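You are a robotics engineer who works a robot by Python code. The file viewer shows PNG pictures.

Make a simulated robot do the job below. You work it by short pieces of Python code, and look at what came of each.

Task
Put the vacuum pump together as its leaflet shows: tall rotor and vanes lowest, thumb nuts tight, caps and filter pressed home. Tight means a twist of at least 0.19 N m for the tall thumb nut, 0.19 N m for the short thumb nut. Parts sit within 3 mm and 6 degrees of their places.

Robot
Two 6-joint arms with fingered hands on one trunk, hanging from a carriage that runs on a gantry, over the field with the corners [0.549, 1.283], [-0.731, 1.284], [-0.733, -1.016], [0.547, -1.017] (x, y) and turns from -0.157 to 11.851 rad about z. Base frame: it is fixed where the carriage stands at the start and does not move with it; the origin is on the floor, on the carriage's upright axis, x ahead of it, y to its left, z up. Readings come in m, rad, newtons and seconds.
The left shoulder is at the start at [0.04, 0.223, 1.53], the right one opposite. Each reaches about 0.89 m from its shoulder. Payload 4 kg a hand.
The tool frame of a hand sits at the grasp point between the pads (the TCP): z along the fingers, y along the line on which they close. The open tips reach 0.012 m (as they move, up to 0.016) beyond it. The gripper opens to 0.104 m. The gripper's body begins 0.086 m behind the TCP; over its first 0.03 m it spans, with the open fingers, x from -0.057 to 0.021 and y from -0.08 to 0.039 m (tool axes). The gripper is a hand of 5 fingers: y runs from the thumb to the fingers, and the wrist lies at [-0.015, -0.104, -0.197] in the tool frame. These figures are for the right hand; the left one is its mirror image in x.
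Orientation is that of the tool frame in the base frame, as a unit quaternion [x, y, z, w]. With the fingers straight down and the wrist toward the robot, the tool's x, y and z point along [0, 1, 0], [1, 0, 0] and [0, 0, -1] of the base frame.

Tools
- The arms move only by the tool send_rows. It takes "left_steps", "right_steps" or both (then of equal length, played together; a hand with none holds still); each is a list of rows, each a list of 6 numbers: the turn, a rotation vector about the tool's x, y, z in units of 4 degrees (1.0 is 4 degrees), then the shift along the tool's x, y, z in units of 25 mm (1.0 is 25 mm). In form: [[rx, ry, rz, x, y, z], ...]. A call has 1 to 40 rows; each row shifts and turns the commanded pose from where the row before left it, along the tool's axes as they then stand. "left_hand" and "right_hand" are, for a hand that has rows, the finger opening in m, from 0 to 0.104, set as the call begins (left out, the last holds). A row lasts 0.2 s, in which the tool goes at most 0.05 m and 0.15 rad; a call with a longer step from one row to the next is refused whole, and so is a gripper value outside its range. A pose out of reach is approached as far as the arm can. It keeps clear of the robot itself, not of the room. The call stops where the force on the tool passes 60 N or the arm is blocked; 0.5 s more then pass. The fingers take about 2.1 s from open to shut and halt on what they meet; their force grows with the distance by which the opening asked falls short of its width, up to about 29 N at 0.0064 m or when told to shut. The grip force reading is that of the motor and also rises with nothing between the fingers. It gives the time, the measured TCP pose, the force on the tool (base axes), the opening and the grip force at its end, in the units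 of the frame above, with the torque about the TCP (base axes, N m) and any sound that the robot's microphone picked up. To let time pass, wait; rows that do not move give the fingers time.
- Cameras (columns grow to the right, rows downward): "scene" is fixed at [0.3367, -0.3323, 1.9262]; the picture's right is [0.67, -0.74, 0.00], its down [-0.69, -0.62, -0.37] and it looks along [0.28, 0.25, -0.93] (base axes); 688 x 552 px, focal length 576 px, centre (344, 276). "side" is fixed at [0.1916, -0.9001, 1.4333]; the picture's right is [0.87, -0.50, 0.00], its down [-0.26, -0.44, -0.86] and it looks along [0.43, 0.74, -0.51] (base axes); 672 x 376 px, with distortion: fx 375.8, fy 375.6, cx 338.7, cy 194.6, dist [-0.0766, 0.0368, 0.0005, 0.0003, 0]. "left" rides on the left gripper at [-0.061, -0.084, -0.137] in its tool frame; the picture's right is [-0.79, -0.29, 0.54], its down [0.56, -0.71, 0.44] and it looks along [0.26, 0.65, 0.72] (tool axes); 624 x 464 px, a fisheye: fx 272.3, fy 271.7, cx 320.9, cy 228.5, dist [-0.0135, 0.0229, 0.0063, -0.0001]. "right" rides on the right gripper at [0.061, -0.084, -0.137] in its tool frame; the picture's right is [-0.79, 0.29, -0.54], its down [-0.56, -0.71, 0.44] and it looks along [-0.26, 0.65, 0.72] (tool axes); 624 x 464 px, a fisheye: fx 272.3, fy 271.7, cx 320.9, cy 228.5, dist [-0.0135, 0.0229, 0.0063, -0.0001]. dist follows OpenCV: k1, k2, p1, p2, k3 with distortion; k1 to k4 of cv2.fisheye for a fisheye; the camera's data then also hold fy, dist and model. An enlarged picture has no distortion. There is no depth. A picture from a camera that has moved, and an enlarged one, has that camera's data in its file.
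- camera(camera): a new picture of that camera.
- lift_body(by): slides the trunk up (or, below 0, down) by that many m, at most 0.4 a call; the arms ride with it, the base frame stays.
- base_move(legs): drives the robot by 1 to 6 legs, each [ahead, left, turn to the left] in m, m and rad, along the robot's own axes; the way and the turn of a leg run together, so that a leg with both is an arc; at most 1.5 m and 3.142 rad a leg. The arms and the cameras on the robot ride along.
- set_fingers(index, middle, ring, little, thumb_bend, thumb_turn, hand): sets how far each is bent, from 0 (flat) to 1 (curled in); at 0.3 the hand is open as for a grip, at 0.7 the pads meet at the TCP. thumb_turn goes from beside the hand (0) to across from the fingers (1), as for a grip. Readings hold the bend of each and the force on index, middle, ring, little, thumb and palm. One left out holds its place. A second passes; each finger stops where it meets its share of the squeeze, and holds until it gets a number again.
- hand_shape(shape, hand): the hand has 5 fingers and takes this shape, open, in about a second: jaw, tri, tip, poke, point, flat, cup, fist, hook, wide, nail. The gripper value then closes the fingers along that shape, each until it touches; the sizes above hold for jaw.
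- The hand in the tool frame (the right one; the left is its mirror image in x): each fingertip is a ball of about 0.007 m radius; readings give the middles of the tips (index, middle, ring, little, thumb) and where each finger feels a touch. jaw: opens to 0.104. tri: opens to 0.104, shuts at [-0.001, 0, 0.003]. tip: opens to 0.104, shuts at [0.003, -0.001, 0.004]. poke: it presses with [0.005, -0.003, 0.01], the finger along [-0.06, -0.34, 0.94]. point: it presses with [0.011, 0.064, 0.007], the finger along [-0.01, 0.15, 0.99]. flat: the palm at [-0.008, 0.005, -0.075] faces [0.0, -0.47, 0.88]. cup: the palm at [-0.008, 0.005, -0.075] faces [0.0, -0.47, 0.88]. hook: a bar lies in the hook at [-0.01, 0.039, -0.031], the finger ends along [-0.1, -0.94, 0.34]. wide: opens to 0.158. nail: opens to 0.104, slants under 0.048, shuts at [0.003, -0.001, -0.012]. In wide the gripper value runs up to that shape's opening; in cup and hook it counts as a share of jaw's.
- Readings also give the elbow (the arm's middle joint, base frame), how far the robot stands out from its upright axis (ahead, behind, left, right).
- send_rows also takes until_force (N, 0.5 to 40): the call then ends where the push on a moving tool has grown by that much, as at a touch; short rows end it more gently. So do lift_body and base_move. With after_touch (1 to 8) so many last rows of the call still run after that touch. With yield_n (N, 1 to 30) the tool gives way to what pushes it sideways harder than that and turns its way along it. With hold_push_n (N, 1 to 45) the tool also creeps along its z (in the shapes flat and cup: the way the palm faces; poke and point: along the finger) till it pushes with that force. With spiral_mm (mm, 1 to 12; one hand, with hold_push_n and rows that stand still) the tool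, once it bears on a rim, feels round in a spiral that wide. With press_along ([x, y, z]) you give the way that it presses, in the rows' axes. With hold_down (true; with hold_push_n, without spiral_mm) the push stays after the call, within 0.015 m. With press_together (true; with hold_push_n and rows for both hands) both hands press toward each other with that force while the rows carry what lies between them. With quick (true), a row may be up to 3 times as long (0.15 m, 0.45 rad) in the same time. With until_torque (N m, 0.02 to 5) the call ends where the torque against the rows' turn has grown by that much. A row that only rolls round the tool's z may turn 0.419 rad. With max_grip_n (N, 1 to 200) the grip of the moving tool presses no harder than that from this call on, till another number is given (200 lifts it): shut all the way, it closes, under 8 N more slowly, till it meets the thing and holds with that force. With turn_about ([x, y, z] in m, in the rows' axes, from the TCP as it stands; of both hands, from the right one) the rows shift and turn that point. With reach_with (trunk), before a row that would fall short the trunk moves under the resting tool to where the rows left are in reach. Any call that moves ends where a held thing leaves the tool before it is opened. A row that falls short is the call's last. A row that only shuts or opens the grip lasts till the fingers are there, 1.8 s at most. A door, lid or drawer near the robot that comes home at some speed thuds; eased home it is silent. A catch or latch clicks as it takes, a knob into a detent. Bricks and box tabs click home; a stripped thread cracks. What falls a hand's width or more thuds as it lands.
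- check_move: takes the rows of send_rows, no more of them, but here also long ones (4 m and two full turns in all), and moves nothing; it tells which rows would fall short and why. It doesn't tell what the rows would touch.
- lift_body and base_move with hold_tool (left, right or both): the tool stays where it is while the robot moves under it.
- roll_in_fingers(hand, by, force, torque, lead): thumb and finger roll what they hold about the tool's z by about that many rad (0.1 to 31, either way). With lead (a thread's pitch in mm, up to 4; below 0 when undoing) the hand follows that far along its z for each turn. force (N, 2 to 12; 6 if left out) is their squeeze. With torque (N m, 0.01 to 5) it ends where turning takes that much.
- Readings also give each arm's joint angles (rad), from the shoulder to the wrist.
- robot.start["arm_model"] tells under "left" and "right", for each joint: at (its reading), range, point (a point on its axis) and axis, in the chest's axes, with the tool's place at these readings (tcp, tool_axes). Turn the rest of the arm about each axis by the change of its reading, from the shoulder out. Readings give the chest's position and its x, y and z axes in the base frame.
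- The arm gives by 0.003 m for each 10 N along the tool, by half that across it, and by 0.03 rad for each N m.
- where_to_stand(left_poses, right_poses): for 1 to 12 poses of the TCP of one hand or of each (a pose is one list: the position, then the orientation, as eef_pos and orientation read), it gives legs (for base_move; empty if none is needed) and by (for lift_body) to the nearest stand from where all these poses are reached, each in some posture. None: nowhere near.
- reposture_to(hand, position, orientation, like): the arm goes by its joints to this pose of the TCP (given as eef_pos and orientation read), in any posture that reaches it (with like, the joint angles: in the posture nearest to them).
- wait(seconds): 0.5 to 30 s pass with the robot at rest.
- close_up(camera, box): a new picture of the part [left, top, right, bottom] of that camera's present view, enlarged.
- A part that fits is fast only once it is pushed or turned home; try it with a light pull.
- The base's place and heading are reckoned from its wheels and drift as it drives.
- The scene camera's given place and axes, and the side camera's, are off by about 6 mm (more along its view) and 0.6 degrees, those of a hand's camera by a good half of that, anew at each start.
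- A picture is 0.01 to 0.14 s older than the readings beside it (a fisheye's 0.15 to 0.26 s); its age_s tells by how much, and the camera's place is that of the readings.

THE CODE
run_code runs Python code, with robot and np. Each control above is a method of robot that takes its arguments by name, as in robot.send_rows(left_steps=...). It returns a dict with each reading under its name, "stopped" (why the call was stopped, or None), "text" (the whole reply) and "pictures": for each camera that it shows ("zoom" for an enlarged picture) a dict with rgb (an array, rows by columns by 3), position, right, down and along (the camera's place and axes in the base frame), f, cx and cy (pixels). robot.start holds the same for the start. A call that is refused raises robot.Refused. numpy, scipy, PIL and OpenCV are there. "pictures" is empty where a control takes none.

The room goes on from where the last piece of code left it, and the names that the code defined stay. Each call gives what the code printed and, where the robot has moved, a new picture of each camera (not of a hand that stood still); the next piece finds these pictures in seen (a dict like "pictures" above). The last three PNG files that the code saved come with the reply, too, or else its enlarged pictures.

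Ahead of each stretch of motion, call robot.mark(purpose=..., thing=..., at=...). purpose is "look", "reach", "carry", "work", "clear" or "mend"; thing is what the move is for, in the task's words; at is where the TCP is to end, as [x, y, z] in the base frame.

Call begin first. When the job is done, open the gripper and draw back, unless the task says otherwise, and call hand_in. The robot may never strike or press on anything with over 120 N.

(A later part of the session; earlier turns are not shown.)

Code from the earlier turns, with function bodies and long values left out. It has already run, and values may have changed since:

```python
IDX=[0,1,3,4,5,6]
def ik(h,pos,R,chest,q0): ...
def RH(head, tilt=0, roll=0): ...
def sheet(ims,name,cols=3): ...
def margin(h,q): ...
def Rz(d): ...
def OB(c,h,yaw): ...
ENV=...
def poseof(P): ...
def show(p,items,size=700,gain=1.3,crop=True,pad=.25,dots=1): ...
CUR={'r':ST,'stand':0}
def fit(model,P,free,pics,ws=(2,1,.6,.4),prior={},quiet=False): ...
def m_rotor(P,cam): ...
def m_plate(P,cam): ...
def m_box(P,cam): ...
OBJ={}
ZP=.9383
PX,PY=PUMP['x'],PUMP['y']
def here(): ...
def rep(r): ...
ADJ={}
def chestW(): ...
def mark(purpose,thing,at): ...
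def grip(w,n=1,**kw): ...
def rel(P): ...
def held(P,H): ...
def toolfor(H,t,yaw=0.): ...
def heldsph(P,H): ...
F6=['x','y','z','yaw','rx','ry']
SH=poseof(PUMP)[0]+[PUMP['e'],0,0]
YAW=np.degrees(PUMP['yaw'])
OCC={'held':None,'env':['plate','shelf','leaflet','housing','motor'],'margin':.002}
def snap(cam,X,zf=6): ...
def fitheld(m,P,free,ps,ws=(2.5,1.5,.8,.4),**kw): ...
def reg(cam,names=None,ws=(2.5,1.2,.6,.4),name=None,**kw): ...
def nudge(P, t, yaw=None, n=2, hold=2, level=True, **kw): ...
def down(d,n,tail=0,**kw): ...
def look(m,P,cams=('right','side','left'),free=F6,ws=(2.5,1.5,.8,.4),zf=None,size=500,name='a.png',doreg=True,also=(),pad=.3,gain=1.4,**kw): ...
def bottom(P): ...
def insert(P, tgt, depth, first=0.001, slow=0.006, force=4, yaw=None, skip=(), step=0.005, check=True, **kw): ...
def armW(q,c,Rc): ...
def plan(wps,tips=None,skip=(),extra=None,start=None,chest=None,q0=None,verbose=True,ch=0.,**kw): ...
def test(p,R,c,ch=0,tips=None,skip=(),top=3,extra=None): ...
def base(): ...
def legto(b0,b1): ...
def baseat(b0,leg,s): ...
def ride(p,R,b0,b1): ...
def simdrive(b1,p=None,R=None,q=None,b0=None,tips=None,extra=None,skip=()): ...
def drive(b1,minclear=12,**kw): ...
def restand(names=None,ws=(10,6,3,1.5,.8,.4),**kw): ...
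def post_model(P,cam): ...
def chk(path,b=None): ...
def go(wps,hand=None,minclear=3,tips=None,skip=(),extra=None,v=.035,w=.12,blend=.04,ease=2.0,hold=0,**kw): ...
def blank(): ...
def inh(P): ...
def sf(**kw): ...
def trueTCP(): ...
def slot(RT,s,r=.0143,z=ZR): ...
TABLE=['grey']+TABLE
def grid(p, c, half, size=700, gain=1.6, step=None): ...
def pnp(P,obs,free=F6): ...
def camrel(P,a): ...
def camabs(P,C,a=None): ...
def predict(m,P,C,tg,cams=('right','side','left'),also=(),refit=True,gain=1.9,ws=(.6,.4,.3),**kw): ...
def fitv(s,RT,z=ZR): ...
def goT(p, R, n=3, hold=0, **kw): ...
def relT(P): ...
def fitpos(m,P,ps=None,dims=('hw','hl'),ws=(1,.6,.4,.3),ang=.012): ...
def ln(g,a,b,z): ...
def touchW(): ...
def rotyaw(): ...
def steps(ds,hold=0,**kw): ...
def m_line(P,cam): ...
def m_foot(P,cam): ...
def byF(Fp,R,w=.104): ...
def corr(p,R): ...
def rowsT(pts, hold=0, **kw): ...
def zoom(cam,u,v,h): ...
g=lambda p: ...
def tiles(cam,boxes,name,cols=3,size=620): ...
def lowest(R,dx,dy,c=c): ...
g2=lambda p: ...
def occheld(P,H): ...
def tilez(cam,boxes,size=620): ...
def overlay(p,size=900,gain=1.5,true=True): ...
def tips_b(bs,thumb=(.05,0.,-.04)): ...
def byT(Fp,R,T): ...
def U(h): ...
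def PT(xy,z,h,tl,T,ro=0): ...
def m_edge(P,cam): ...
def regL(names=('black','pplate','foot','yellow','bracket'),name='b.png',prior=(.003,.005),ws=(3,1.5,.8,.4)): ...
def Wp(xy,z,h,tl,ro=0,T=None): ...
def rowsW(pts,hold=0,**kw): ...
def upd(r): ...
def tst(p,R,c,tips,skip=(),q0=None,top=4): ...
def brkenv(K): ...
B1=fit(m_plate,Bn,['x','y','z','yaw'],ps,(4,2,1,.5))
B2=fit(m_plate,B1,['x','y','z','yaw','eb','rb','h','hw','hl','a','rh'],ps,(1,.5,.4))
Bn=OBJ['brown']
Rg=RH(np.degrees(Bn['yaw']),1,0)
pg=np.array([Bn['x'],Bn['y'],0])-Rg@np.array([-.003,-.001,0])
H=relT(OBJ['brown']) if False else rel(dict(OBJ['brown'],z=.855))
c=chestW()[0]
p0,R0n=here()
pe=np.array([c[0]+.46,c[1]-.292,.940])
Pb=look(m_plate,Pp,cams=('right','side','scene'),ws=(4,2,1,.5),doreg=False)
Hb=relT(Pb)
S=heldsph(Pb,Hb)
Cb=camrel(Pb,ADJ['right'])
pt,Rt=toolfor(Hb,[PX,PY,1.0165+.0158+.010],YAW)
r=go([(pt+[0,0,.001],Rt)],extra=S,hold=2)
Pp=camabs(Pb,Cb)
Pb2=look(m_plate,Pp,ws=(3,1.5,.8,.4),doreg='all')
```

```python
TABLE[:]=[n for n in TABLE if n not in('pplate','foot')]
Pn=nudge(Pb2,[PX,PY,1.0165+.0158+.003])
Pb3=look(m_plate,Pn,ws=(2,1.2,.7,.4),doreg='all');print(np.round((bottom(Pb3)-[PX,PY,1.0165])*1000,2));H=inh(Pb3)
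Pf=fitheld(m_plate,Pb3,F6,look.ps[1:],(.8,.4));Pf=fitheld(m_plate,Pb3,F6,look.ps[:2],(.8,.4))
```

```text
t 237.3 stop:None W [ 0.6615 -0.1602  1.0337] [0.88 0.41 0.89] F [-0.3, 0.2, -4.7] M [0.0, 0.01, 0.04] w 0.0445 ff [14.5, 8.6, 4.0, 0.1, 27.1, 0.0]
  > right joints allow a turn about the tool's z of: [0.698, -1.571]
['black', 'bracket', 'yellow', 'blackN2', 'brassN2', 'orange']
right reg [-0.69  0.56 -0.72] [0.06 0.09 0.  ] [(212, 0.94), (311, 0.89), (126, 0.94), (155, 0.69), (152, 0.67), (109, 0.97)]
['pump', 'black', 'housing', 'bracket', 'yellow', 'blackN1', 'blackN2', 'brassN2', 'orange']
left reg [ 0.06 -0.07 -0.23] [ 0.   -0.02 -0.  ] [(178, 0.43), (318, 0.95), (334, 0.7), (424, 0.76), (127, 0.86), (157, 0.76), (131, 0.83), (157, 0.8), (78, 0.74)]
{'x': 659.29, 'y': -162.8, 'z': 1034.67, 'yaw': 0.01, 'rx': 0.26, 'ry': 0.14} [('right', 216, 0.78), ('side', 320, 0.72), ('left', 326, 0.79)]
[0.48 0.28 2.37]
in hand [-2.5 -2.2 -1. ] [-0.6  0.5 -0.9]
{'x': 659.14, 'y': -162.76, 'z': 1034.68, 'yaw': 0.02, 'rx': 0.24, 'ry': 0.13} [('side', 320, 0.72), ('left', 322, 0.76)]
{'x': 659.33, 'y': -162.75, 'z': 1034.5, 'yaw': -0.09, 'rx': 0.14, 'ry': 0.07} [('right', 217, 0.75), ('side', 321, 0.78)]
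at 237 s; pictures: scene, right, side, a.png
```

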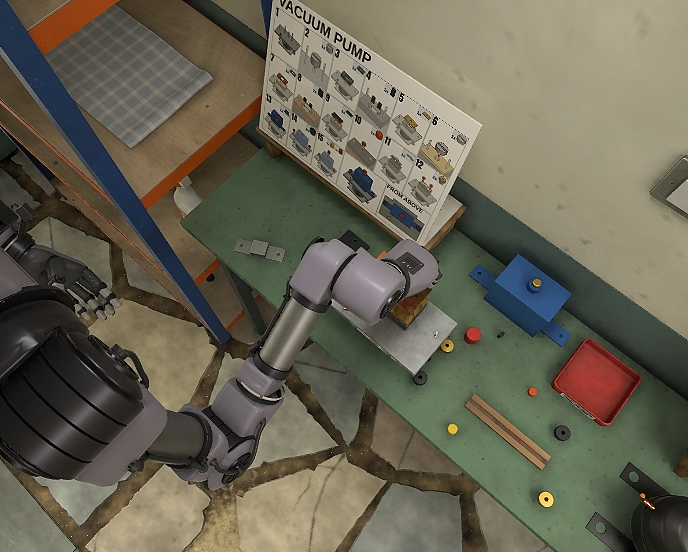

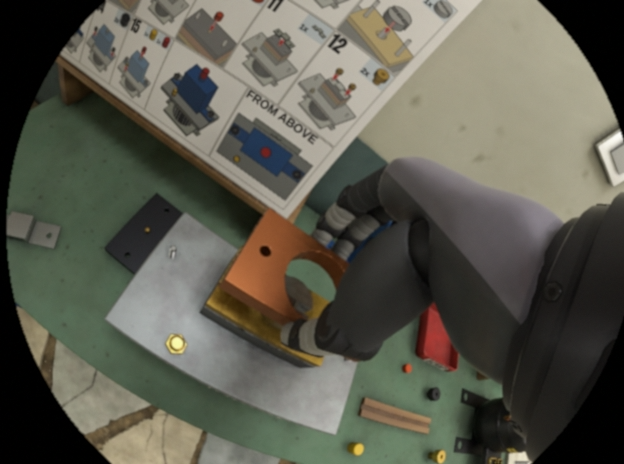

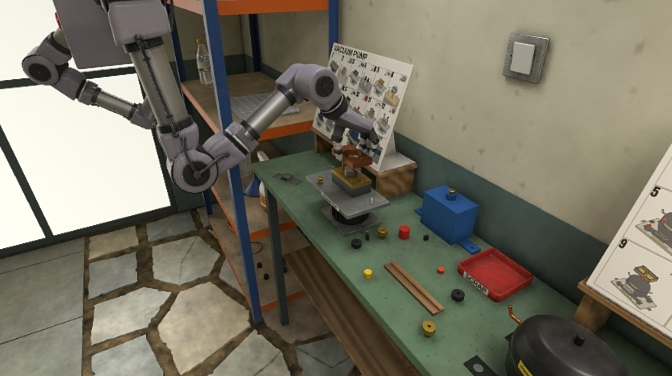

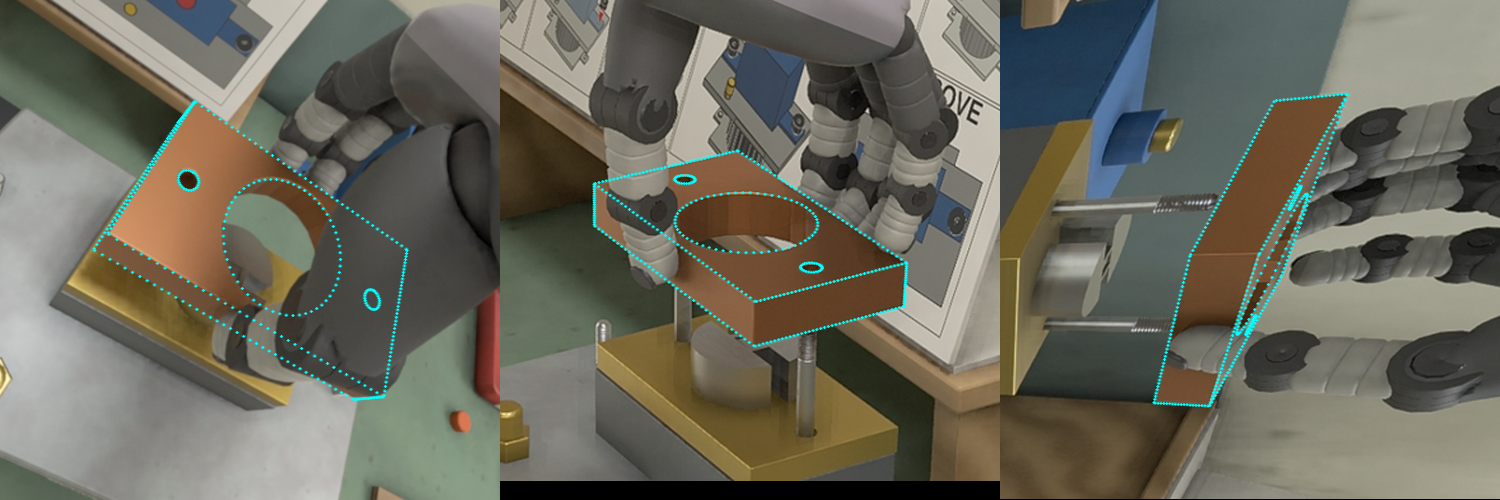

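```python
r=insert(Pb3,[PX+.0001,PY],.048,force=6,check=False,slow=.008,step=.006,yaw='keep')
print(touchW())
Pn=held(Pb3,H)
Pb4=look(m_plate,Pn,ws=(3,1.5,.8,.4),doreg='all');print(np.round((bottom(Pb4)-[PX,PY,.9741])*1000,2));inh(Pb4)
```

```text
t 239.7 stop:stopped in row 9 (right hand): the force on the tool changed by as much as was asked; the commanded pose now lies on the row's line, as far along as the tool got W [ 0.6627 -0.1596  1.0171] [0.88 0.41 0.89] F [-1.6, -1.3, -2.5] M [0.02, -0.02, -0.04] w 0.0435 ff [14.1, 9.7, 3.2, 0.0, 28.2, 0.0]
  > right joints allow a turn about the tool's z of: [0.698, -1.745]
  > stopped in row 9 (right hand): the force on the tool changed by as much as was asked; the commanded pose now lies on the row's line, as far along as the tool got
  moved mm [  1.2   0.6 -16.6]
[array([ 0.6894, -0.1511,  1.013 ]), array([ 0.6898, -0.1684,  1.0136]), array([ 0.6891, -0.1869,  1.0167]), None, array([ 0.6314, -0.1597,  1.0135])]
['black', 'bracket', 'yellow', 'blackN2', 'brassN2', 'orange']
right reg [ 0.3  -0.36 -0.21] [0.04 0.06 0.19] [(210, 0.93), (267, 0.94), (126, 0.95), (155, 0.68), (153, 0.66), (109, 0.95)]
['black', 'housing', 'bracket', 'yellow', 'blackN1', 'blackN2', 'brassN2', 'orange']
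left reg [-1.85 -0.66  1.31] [-0.04  0.19  0.1 ] [(318, 0.97), (319, 0.72), (423, 0.79), (127, 0.85), (157, 0.77), (134, 0.84), (157, 0.75), (83, 0.66)]
{'x': 658.79, 'y': -162.32, 'z': 1018.67, 'yaw': -0.45, 'rx': -0.03, 'ry': 0.15} [('right', 239, 0.65), ('side', 318, 0.58), ('left', 325, 0.62)]
[-0.01  0.68 28.77]
in hand [-2.6 -3.9 -1.6] [-0.9  0.5 -1.3]
at 240 s; pictures: scene, right, side, a.png
```

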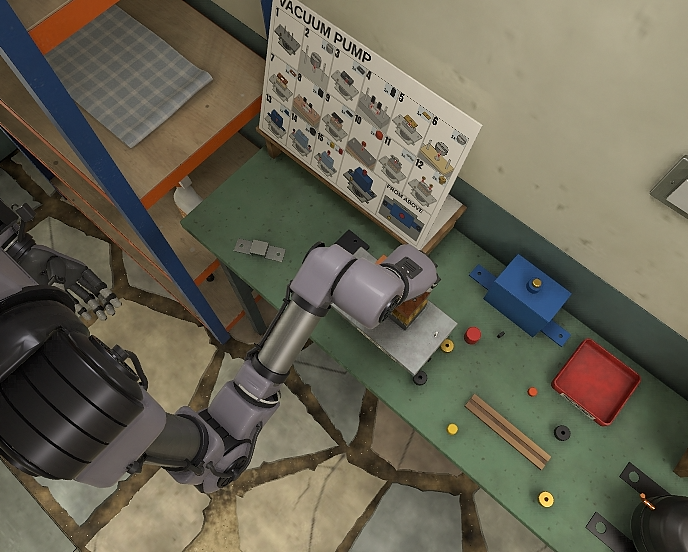

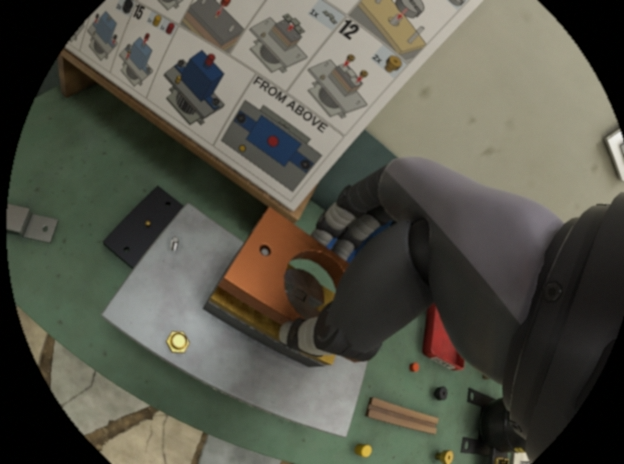

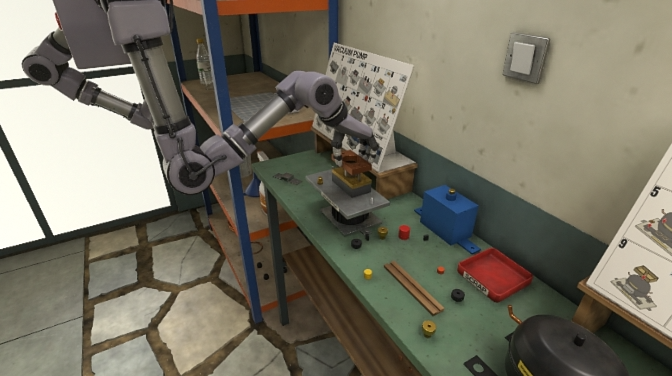

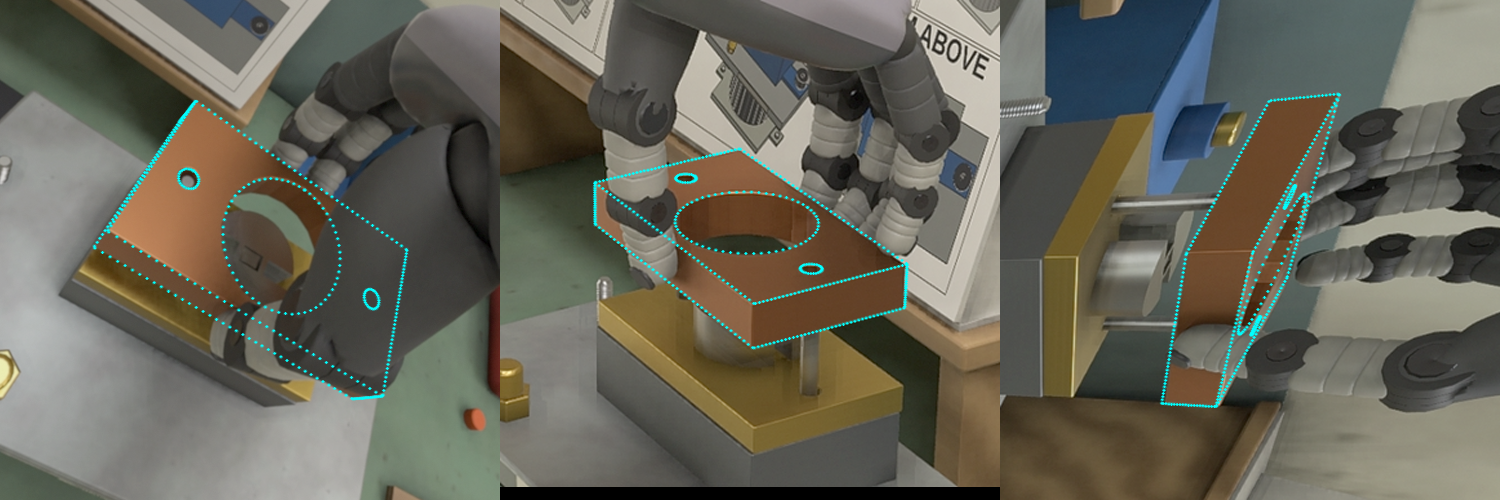

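```python
r=steps([[-.7,-.8,-1],[-.7,-.8,-6],[-.6,-.8,-11],[-.6,-.8,-14],[-.6,-.8,-20],[-.6,-.8,-26],[-.6,-.8,-32]],until_force=7)
Pn=held(Pb4,rel(Pb4)) if False else held(Pb3,H)
Pb5=look(m_plate,Pn,ws=(3,1.5,.8,.4),doreg='all');print(np.round((bottom(Pb5)-[PX,PY,.9741])*1000,2));inh(Pb5)
```

```text
t 240.9 stop:stopped in row 3 (right hand): the force on the tool changed by as much as was asked; the commanded pose now lies on the row's line, as far along as the tool got W [ 0.6602 -0.1607  1.0171] [0.88 0.41 0.89] F [1.0, -0.2, -3.6] M [0.0, -0.05, -0.02] w 0.0434 ff [14.6, 10.2, 3.7, 0.0, 27.5, 0.0]
  > right joints allow a turn about the tool's z of: [0.698, -1.745]
  > stopped in row 3 (right hand): the force on the tool changed by as much as was asked; the commanded pose now lies on the row's line, as far along as the tool got
  tip [ 0.6905 -0.1527  1.0132] [array([ 0.6872, -0.1514,  1.0135]), array([ 0.688 , -0.1698,  1.0134]), array([ 0.6865, -0.1891,  1.0168]), None, array([ 0.629 , -0.161 ,  1.0134])]
['black', 'bracket', 'yellow', 'blackN2', 'brassN2', 'orange']
right reg [-1.5   0.69  0.32] [0.06 0.05 0.08] [(210, 0.91), (269, 0.93), (126, 0.94), (154, 0.68), (152, 0.66), (109, 0.95)]
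['black', 'housing', 'bracket', 'yellow', 'blackN1', 'blackN2', 'brassN2', 'orange']
left reg [-2.12 -0.59  1.64] [-0.04  0.21  0.11] [(318, 0.96), (326, 0.7), (424, 0.79), (127, 0.85), (157, 0.77), (133, 0.8), (157, 0.75), (90, 0.64)]
{'x': 658.18, 'y': -162.86, 'z': 1018.38, 'yaw': -0.43, 'rx': -0.04, 'ry': 0.43} [('right', 222, 0.61), ('side', 319, 0.5), ('left', 323, 0.67)]
[-0.7   0.14 28.48]
in hand [-2.1 -2.  -1.3] [-0.9  0.8 -1.3]
at 241 s; pictures: scene, side, a.png
```

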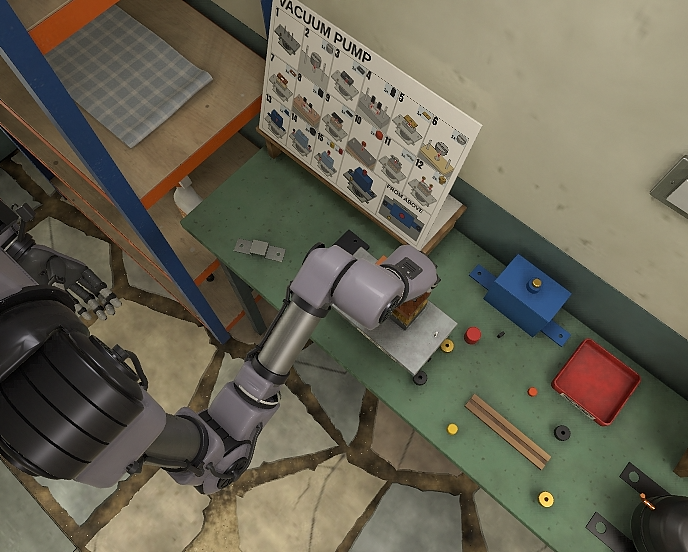

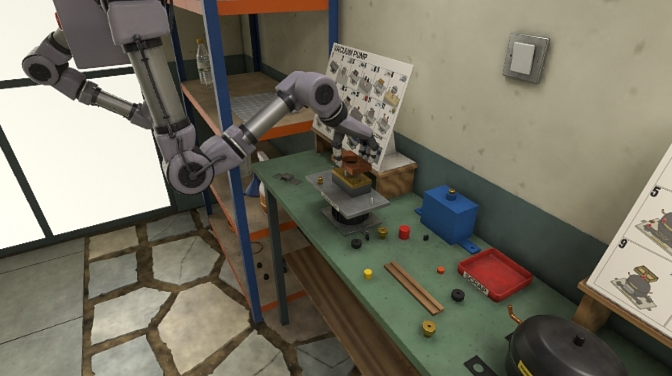

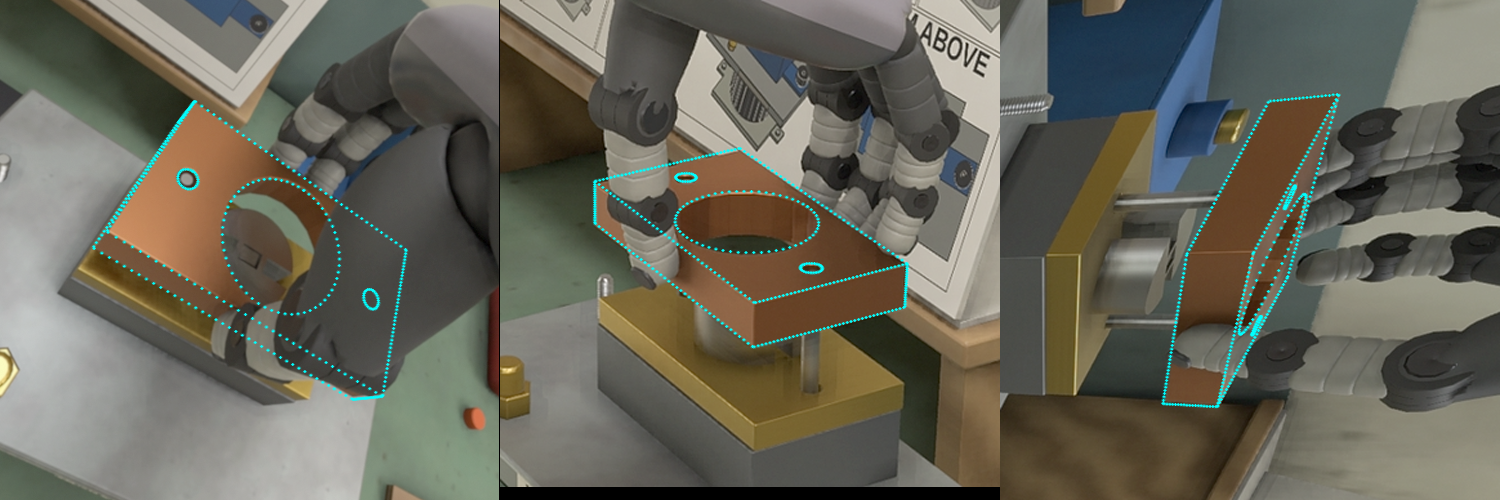

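```python
p0,R0n=here();R1=Rz(.3)@R0n
pts=[(p0+np.array(d)/1000,R1) for d in([.6,0,.8],[.6,0,.3],[.6,0,-1.5],[.6,0,-4],[.6,0,-9],[.6,0,-13],[.6,0,-19],[.6,0,-25],[.6,0,-31])]
r=rowsW(pts,until_force=7)
Pn=held(Pb3,H)
Pb5=look(m_plate,Pn,ws=(3,1.5,.8,.4),doreg='all');print(np.round((bottom(Pb5)-[PX,PY,.9741])*1000,2));inh(Pb5)
```

```text
t 243.7 stop:stopped in row 9 (right hand): the force on the tool changed by as much as was asked; the commanded pose now lies on the row's line, as far along as the tool got W [ 0.6633 -0.1611  0.9882] [0.88 0.41 0.89] F [0.7, -0.9, -1.8] M [0.08, -0.04, 0.0] w 0.0433 ff [15.6, 10.0, 3.4, 0.0, 28.3, 0.1]
  > right joints allow a turn about the tool's z of: [0.873, -1.745]
  > stopped in row 9 (right hand): the force on the tool changed by as much as was asked; the commanded pose now lies on the row's line, as far along as the tool got
  tips [[0.6944, -0.1523, 0.9833], [0.6953, -0.1703, 0.9832]] [array([ 0.6895, -0.1527,  0.9847]), array([ 0.6908, -0.171 ,  0.9839]), array([ 0.69  , -0.1903,  0.9879]), None, array([ 0.6332, -0.1615,  0.9855])]
['black', 'yellow', 'orange']
right reg [-0.76 -0.88  1.08] [ 0.07 -0.03  0.12] [(201, 0.92), (126, 0.98), (108, 0.89)]
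['black', 'housing', 'bracket', 'yellow', 'blackN1', 'blackN2', 'brassN2', 'orange']
left reg [-2.25 -0.75  1.67] [-0.03  0.21  0.12] [(318, 0.96), (280, 0.71), (423, 0.78), (127, 0.84), (157, 0.78), (132, 0.87), (157, 0.8), (89, 0.6)]
{'x': 659.24, 'y': -162.97, 'z': 990.38, 'yaw': -0.16, 'rx': -0.0, 'ry': 0.03} [('right', 234, 0.66), ('side', 308, 0.87), ('left', 310, 0.75)]
[0.46 0.04 0.48]
in hand [-1.8 -4.1 -2.2] [-0.9  0.4 -1.1]
at 244 s; pictures: scene, right, side, a.png
```

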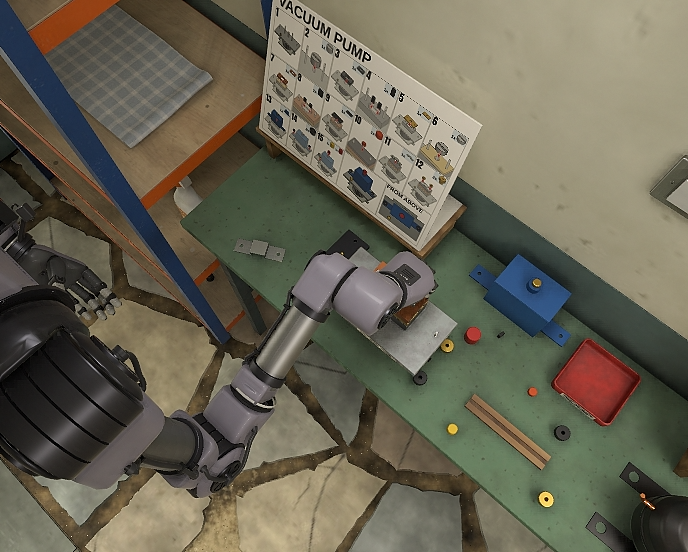

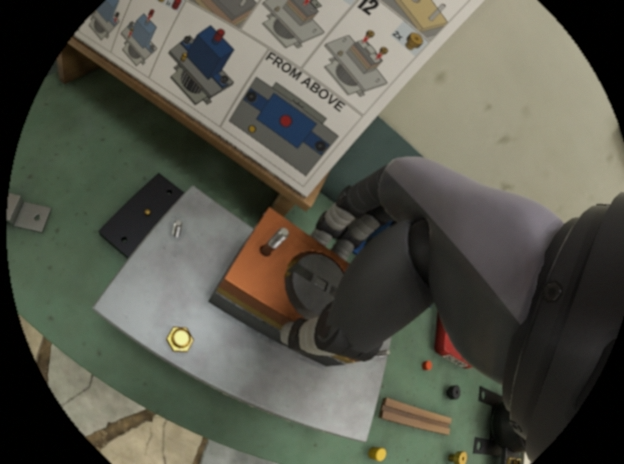

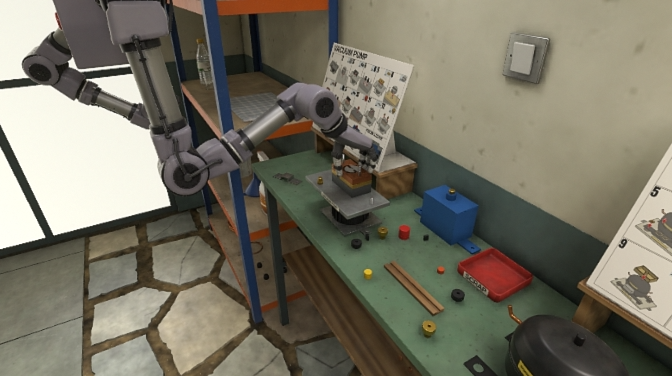

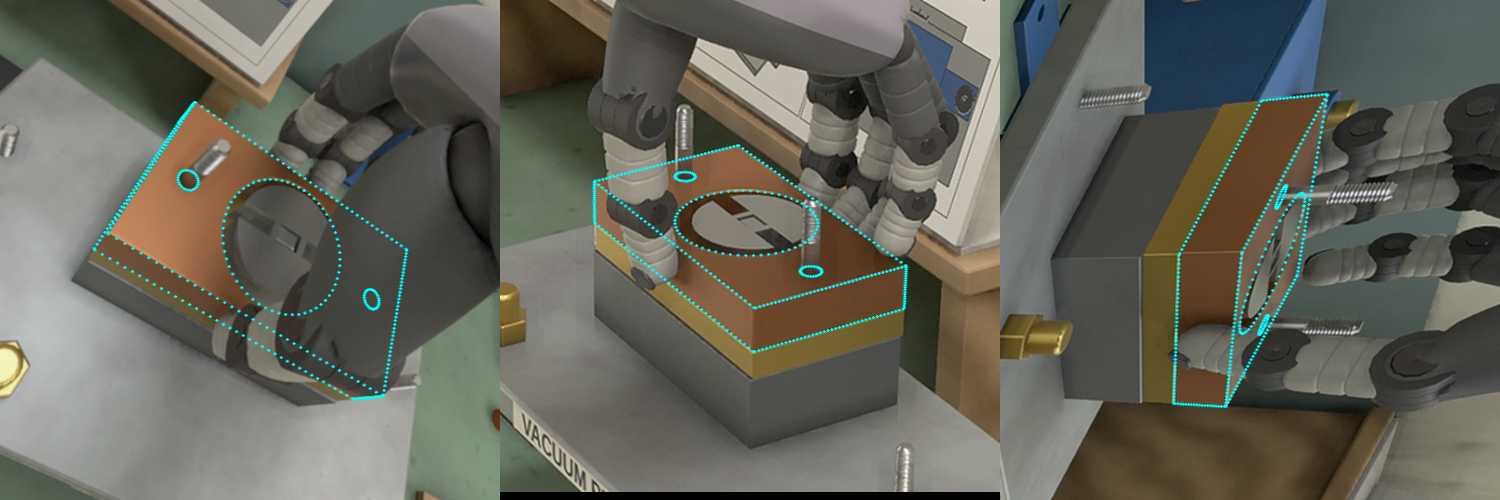

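```python
OBJ['brown']=dict(Pb5,z=.990,rx=0,ry=0)
ENV['stack']=OB([PX,PY,(ZP+.990)/2],[.029,.0522,(.990-ZP)/2],YAW);ENV.pop('rotS',None);ENV.pop('shaft',None)
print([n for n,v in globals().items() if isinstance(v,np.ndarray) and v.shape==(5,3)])
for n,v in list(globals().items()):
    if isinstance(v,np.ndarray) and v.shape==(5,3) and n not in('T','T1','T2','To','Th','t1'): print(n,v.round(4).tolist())
czn=chestW()[0][2]
poses={'pump':(np.array([.66,-.15,1.0]),RH(0,0,-15)),'pumpH':(np.array([.66,-.163,1.07]),RH(0,0,0)),'vS2':(np.array([.773,-.349,.853]),RH(74,0,-18)),'vS1':(np.array([.643,-.271,.853]),RH(-10,0,24)),'orange':(np.array([.7225,-.4576,.85]),RH(0,0,0)),'bN2':(np.array([.578,-.5775,.86]),RH(0,0,0)),'kN2':(np.array([.693,-.539,.86]),RH(0,0,0)),'hous':(np.array([.85,-.339,.95]),RH(0,0,0)),'housH':(np.array([.66,-.163,1.16]),RH(0,0,0))}
for b in((.24,.03),(.25,0.),(.27,.02),(.23,-.02)):
    cc=np.array([b[0],b[1],czn]);print(b)
    for k,(p,R) in poses.items():
        q,e=ik('right',p,R,cc,np.array(CUR['r']['right_joint angles']));print('   ',k,round(e,4),np.round(q[IDX],2),round(float(margin('right',q).min()),2),chk([(p,R)],(b[0],b[1],0))[:60])
```

```text
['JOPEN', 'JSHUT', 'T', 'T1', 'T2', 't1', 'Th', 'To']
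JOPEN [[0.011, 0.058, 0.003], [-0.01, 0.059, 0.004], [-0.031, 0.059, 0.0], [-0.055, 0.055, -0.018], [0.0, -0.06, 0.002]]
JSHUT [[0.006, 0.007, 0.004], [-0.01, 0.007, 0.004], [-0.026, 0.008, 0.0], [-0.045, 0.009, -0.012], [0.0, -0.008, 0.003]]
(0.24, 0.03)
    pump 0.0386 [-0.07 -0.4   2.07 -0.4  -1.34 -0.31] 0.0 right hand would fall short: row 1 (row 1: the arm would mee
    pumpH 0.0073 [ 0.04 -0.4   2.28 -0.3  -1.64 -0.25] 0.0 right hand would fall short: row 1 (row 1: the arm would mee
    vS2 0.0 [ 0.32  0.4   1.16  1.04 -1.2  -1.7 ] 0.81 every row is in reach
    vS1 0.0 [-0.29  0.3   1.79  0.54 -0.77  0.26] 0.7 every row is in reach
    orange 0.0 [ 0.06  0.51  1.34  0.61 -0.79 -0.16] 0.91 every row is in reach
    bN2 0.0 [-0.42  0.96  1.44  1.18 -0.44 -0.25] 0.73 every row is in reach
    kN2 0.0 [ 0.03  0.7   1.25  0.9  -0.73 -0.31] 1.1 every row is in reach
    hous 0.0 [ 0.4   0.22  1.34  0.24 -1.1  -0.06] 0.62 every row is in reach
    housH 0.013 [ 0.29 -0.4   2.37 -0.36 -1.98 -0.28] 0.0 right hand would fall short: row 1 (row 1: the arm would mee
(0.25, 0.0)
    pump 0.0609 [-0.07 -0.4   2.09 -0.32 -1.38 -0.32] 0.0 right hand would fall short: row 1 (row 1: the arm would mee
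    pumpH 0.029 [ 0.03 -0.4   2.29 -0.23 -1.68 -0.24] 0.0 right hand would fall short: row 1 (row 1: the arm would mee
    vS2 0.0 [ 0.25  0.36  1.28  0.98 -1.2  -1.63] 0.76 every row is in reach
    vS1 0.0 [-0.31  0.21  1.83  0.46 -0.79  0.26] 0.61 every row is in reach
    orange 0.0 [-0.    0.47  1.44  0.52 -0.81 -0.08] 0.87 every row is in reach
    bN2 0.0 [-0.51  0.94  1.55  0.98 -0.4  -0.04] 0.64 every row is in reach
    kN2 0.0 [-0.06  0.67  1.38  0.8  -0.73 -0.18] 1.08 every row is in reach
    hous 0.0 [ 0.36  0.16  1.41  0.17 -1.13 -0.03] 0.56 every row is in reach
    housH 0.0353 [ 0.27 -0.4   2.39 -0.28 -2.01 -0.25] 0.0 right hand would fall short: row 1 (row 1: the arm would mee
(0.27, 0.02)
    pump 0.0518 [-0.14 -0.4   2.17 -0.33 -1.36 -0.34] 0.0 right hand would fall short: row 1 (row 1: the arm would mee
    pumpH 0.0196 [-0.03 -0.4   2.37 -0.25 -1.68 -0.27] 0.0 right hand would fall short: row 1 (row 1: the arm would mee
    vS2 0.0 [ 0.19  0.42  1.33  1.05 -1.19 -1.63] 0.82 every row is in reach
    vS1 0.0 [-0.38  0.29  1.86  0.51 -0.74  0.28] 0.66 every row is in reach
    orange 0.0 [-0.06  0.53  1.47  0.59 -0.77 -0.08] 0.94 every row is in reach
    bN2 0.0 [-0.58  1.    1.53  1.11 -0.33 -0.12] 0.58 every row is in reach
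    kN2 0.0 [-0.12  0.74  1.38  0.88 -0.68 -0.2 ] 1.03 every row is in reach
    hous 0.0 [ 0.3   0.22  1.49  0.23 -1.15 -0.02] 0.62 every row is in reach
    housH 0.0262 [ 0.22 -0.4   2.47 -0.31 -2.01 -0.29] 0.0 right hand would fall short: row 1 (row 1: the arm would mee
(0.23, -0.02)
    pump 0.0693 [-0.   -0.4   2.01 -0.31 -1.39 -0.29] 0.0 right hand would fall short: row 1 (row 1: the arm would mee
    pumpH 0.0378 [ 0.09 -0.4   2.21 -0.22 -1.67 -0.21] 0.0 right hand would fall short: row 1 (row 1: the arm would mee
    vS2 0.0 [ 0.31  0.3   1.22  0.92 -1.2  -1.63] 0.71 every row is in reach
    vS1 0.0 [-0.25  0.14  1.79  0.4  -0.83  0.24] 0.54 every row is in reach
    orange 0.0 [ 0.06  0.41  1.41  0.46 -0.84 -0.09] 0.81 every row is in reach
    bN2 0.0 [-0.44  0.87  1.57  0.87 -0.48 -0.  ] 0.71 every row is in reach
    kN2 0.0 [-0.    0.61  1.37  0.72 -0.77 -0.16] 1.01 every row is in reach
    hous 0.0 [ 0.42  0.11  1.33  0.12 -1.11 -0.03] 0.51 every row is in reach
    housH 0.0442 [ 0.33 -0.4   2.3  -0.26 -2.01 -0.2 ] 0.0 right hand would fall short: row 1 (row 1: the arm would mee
at 244 s; pictures: scene, side
```

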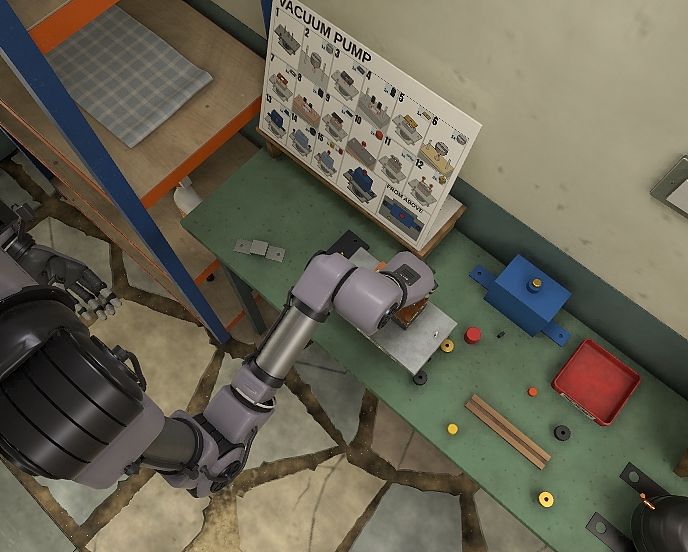

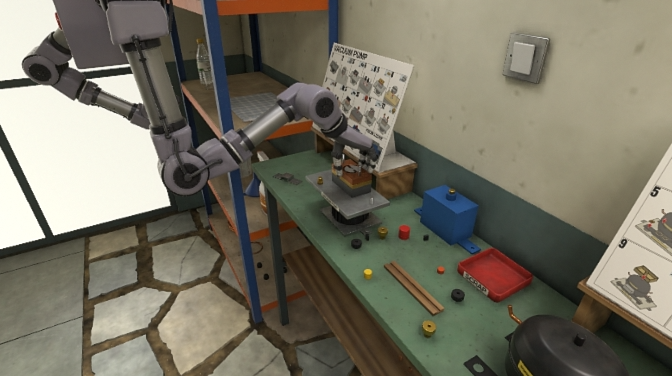

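```python
poses['pump']=(np.array([.66,-.147,1.0]),RH(0,0,-15));poses['pumpH']=(np.array([.66,-.147,1.05]),RH(0,0,-15))
for b in((.202,.13),(.24,.14),(.27,.14)):
    cc=np.array([b[0],b[1],czn]);print(b)
    for k,(p,R) in poses.items():
        q,e=ik('right',p,R,cc,np.array(CUR['r']['right_joint angles']));print('   ',k,round(e,4),np.round(q[IDX],2),round(float(margin('right',q).min()),2),chk([(p,R)],(b[0],b[1],0))[:60])
```

```text
(0.202, 0.13)
    pump 0.0 [ 0.   -0.18  2.01 -0.36 -1.33 -0.19] 0.22 every row is in reach
    pumpH 0.0 [ 0.08 -0.21  2.11 -0.38 -1.49 -0.25] 0.19 right hand would fall short: row 1 (row 1: the arm would mee
    vS2 0.0125 [ 0.78  0.48  0.36  1.11 -1.14 -2.17] 0.33 right hand would fall short: row 1 (row 1: the arm is stretc
    vS1 0.0 [-0.15  0.54  1.56  0.88 -0.71  0.13] 0.94 every row is in reach
    orange 0.0 [ 0.44  0.59  0.76  0.93 -0.75 -0.64] 0.72 every row is in reach
    bN2 0.0 [ 0.19  0.89  0.7   1.53 -0.77 -1.02] 0.66 every row is in reach
    kN2 0.0111 [ 0.64  0.7   0.36  1.17 -0.74 -1.04] 0.33 right hand would fall short: row 1 (row 1: the arm is stretc
    hous 0.0 [ 0.65  0.37  0.91  0.46 -0.96 -0.27] 0.77 every row is in reach
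    housH 0.0 [ 0.29  0.15  2.33  0.15 -1.96  0.11] 0.04 every row is in reach
(0.24, 0.14)
    pump 0.0 [-0.1  -0.16  2.13 -0.33 -1.34 -0.2 ] 0.24 every row is in reach
    pumpH 0.0 [-0.02 -0.19  2.23 -0.35 -1.51 -0.27] 0.21 every row is in reach
    vS2 0.0 [ 0.64  0.53  0.54  1.19 -1.23 -2.11] 0.51 every row is in reach
    vS1 0.0 [-0.28  0.61  1.64  0.93 -0.63  0.16] 0.87 every row is in reach
    orange 0.0 [ 0.26  0.66  0.95  0.99 -0.74 -0.56] 0.91 every row is in reach
    bN2 0.0 [ 0.04  0.95  0.77  1.69 -0.74 -1.05] 0.74 every row is in reach
    kN2 0.0019 [ 0.58  0.76  0.37  1.28 -0.79 -1.11] 0.34 every row is in reach
    hous 0.0 [ 0.49  0.43  1.13  0.51 -1.02 -0.21] 0.83 every row is in reach
    housH 0.0 [ 0.18  0.28  2.47  0.27 -1.97  0.24] 0.04 every row is in reach
(0.27, 0.14)
    pump 0.0 [-0.19 -0.18  2.21 -0.34 -1.33 -0.22] 0.22 every row is in reach
    pumpH 0.0 [-0.1  -0.21  2.32 -0.36 -1.51 -0.3 ] 0.19 right hand would fall short: row 1 (row 1: the arm would mee
    vS2 0.0 [ 0.4   0.59  0.88  1.26 -1.23 -1.96] 0.77 every row is in reach
    vS1 0.0 [-0.39  0.65  1.7   0.93 -0.57  0.2 ] 0.76 every row is in reach
    orange 0.0 [ 0.11  0.71  1.09  1.02 -0.72 -0.47] 1.06 every row is in reach
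    bN2 0.0 [-0.13  1.01  0.88  1.83 -0.67 -1.05] 0.84 every row is in reach
    kN2 0.0 [ 0.27  0.81  0.74  1.34 -0.77 -0.88] 0.7 every row is in reach
    hous 0.0 [ 0.36  0.47  1.29  0.53 -1.04 -0.15] 0.88 every row is in reach
    housH 0.0123 [ 0.14  0.27  2.51  0.25 -2.01  0.23] 0.0 right hand would fall short: row 1 (row 1: joint 3 at its en
at 244 s; pictures: scene, side
```

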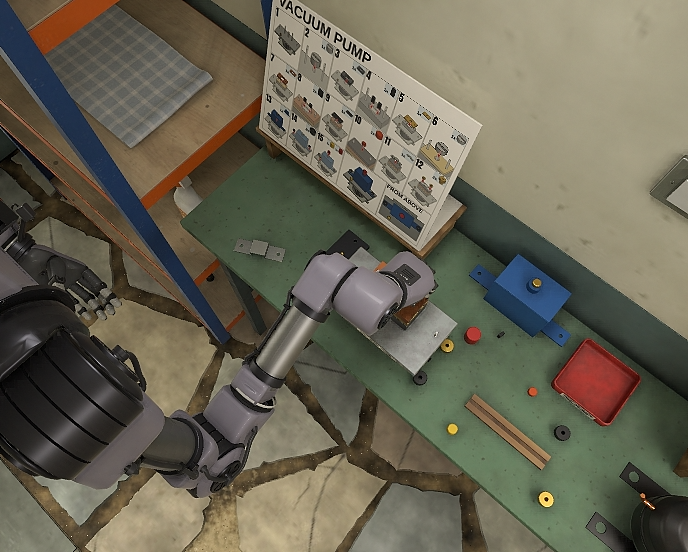

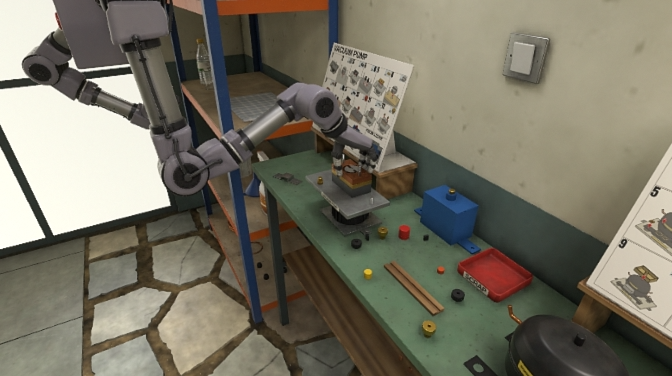

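```python
p0,R0n=here();mark('clear','brown stator',p0+[0,0,.06])
r=steps([[0,0,0],[0,0,0]],right_hand=.078);OCC['held']=None
r=go([(p0+[0,0,.045],R0n),(p0+[-.03,-.03,.072],RH(8,0,0))],skip=('stack',),v=.035)
mark('reach','short vane',[.773,-.349,.853])
r=drive((.256,.147,0))
r=upd(robot.hand_shape(shape='tip',hand='right'));rep(r);print(r['right_fingertips'],r['right_bend'])
TIPO=np.array(r['right_fingertips'])
```

```text
t 245.3 stop:None W [ 0.6633 -0.1611  0.9882] [0.8  0.41 0.89] F [-0.5, 0.3, 0.2] M [0.02, -0.02, 0.0] w 0.0785 ff [0.0, 0.1, 0.1, 0.0, 0.1, 0.0]
  > right joints allow a turn about the tool's z of: [0.873, -1.745]
  tip [ 0.7089 -0.1503  0.9847] None
5 rows ikerr 0.0000 margins [1.08 0.52 0.22 2.46 0.48 2.84] |j6|>1.39 qend [-0.08  0.43  2.29  0.4  -1.51  0.17] 
   [(37.7, 'studR', 'm', 0.83), (45.5, 'studL', 'i', 0.42), (47.6, 'plate', 'i', 0.0), (53.3, 'inlet', 't', 0.0), (55.8, 'motor', 'm', 0.0), (62.1, 'leaflet', 'i', 0.0)]
t 246.9 stop:None W [ 0.6299 -0.1907  1.0598] [ 8.35 -0.01 -0.16] F [-0.2, -0.1, -0.1] M [0.01, 0.01, -0.01] w 0.0789 ff [0.1, 0.1, 0.0, 0.1, 0.0, 0.0]
  > right joints allow a turn about the tool's z of: [1.745, -1.571]
  miss mm [-3.34  0.45 -0.4 ] deg [-0.16 -0.01  0.35]
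drive [ 0.052  0.017 -0.004] [(36.0, 'studR', 'm', 0.0), (49.5, 'post_L', 'left', 1.0), (54.9, 'rack1_L', 'left', 1.0), (56.4, 'studL', 'i', 0.0), (58.8, 'stack', 'i', 0.0)]
t 248.1 stop:None W [ 0.6825 -0.1748  1.059 ] [ 8.19 -0.09 -0.07] F [0.3, -1.6, 0.2] M [0.02, -0.01, 0.0] w 0.0789 ff [0.0, 0.0, 0.1, 0.0, 0.1, 0.0]
  base [ 0.2569  0.1459 -0.033 ]
t 249.0 stop:None W [ 0.6824 -0.1749  1.059 ] [ 8.03 -0.09 -0.08] F [0.3, 0.6, -0.9] M [0.03, 0.0, 0.02] w 0.1014 ff [0.0, 0.0, 0.0, 0.0, 0.1, 0.0]
[[0.0112, 0.0569, 0.0029], [-0.0098, -0.0039, -0.0421], [-0.026, -0.0078, -0.0505], [-0.0428, -0.0112, -0.057], [-0.0003, -0.0596, 0.0013]] [0.31, 0.9, 0.93, 0.93, 0.33, 0.98]
at 249 s; pictures: scene, right, left, side
```

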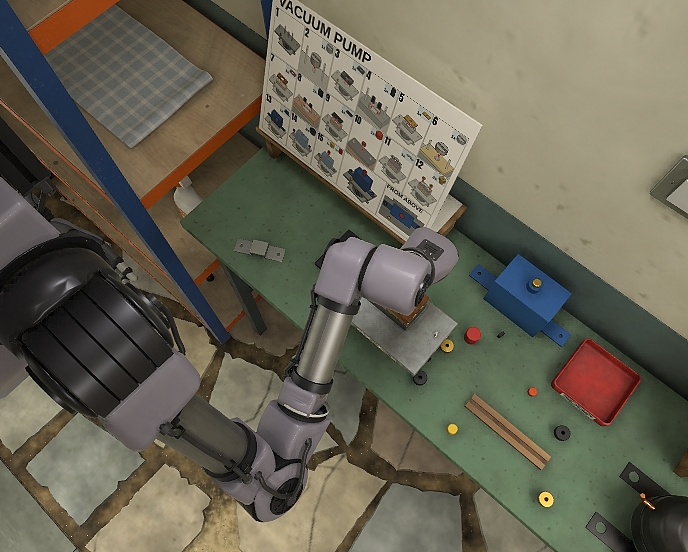

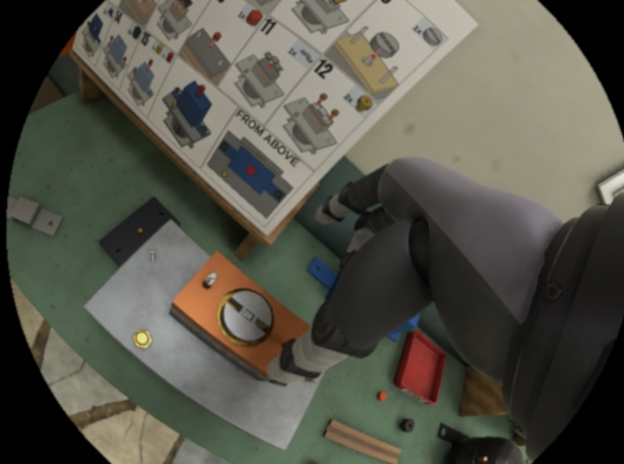

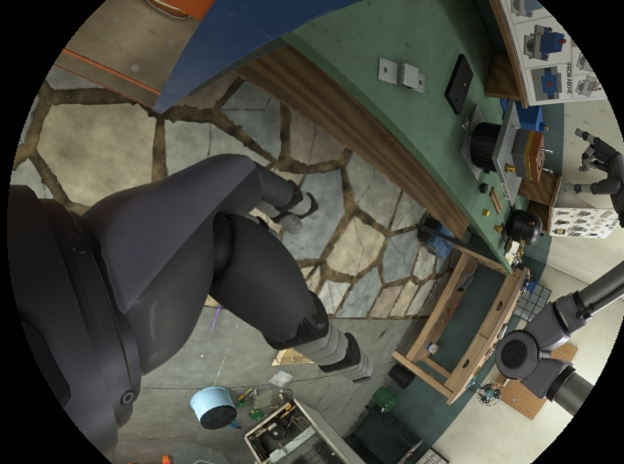

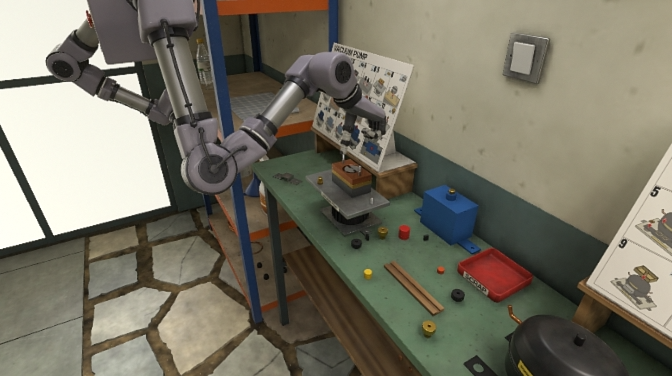

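```python
TABLE.append('brown');OBJ['brown']['parts']='t'
restand(ws=(5,3,1.5,.8,.4));ADJ.pop('left',None);reg('left')
X=[SH[0],SH[1],.99];ps=[snap('right',X,5),snap('side',X,6)]
oe=OCC['env'];OCC['env']=['plate','shelf','leaflet','housing','motor']
RS=fit(m_rotor,dict(OBJ['rotS'],top=True),['x','y','z','yaw'],ps,(1.5,.8,.4));OCC['env']=oe
ims=[show(p,[(m_rotor,RS)],450) for p in ps]
for n in('vS2','vS1'):
    X=poseof(OBJ[n])[0]-[0,0,.007];pp=[snap(c,X,6) for c in(('side','scene') if n=='vS2' else('side',))]
    ims+=[show(p,[(m_box,OBJ[n])],450,pad=.7,gain=1.8,dots=.6) for p in pp]
ims.append(overlay(snap('side',here()[0]+[0,0,.03],6),450))
sheet(ims,'a.png',3)
TIPS=TIPO.copy()
def tips_t(w):
    s=w/.104;T=TIPO.copy();T[0]=np.array([.006,.007,.004])*(1-s)+TIPO[0]*s;T[4]=np.array([0,-.008,.003])*(1-s)+TIPO[4]*s;return T
cW,Rc=chestW()
V=OBJ['vS2']
for ro in(0,-8,-14,-20):
    R=RH(np.degrees(V['yaw']),0,ro);p=np.array([V['x'],V['y'],V['z']-.0035])-R@np.array([.003,-.0005,.0037])
    print(ro,*tst(p,R,cW,tips_t(.022),skip=('vS2',),q0=np.array([.5,.5,0,.7,1.2,-1.2,-2]),top=4))
```

```text
['black', 'bracket', 'blackN2', 'orange', 'brown']
right reg [-0.9  -0.53 -0.45] [ 0.04 -0.17  0.13] [(226, 0.84), (362, 0.92), (158, 0.66), (109, 0.98), (222, 0.83)]
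stand [ 0.1536 -0.7539  0.0415] dz -0.084216923124103
['black', 'housing', 'bracket', 'yellow', 'blackN1', 'blackN2', 'brassN2', 'orange', 'brown']
left reg [ 0.07 -0.99  0.42] [-0.   -0.04 -0.15] [(318, 0.96), (238, 0.82), (423, 0.65), (127, 0.83), (156, 0.79), (119, 0.58), (157, 0.83), (20, 0.2), (267, 0.79)]
{'x': 661.29, 'y': -163.32, 'z': 990.36, 'yaw': -0.11} [('right', 234, 0.99), ('side', 228, 0.92)]
0 0.0271 [ 0.78  0.51  0.35  0.99 -1.34 -1.97] [(-22.7, 'housing', 'l'), (3.2, 'neck', 'palm'), (4.3, 'table', 'i'), (22.2, 'red', 'i')]
-8 0.0118 [ 0.76  0.52  0.36  1.07 -1.29 -2.08] [(-15.2, 'housing', 'l'), (3.7, 'table', 'i'), (10.8, 'neck', 'l'), (19.3, 'red', 'i')]
-14 0.0013 [ 0.74  0.54  0.37  1.14 -1.26 -2.16] [(-9.1, 'housing', 'l'), (3.3, 'table', 'i'), (16.6, 'red', 'i'), (16.9, 'neck', 'l')]
-20 0.0 [ 0.49  0.57  0.74  1.25 -1.22 -2.06] [(-2.6, 'housing', 'l'), (2.9, 'table', 'i'), (13.8, 'red', 'i'), (23.4, 'neck', 'l')]
at 249 s; pictures: a.png
```

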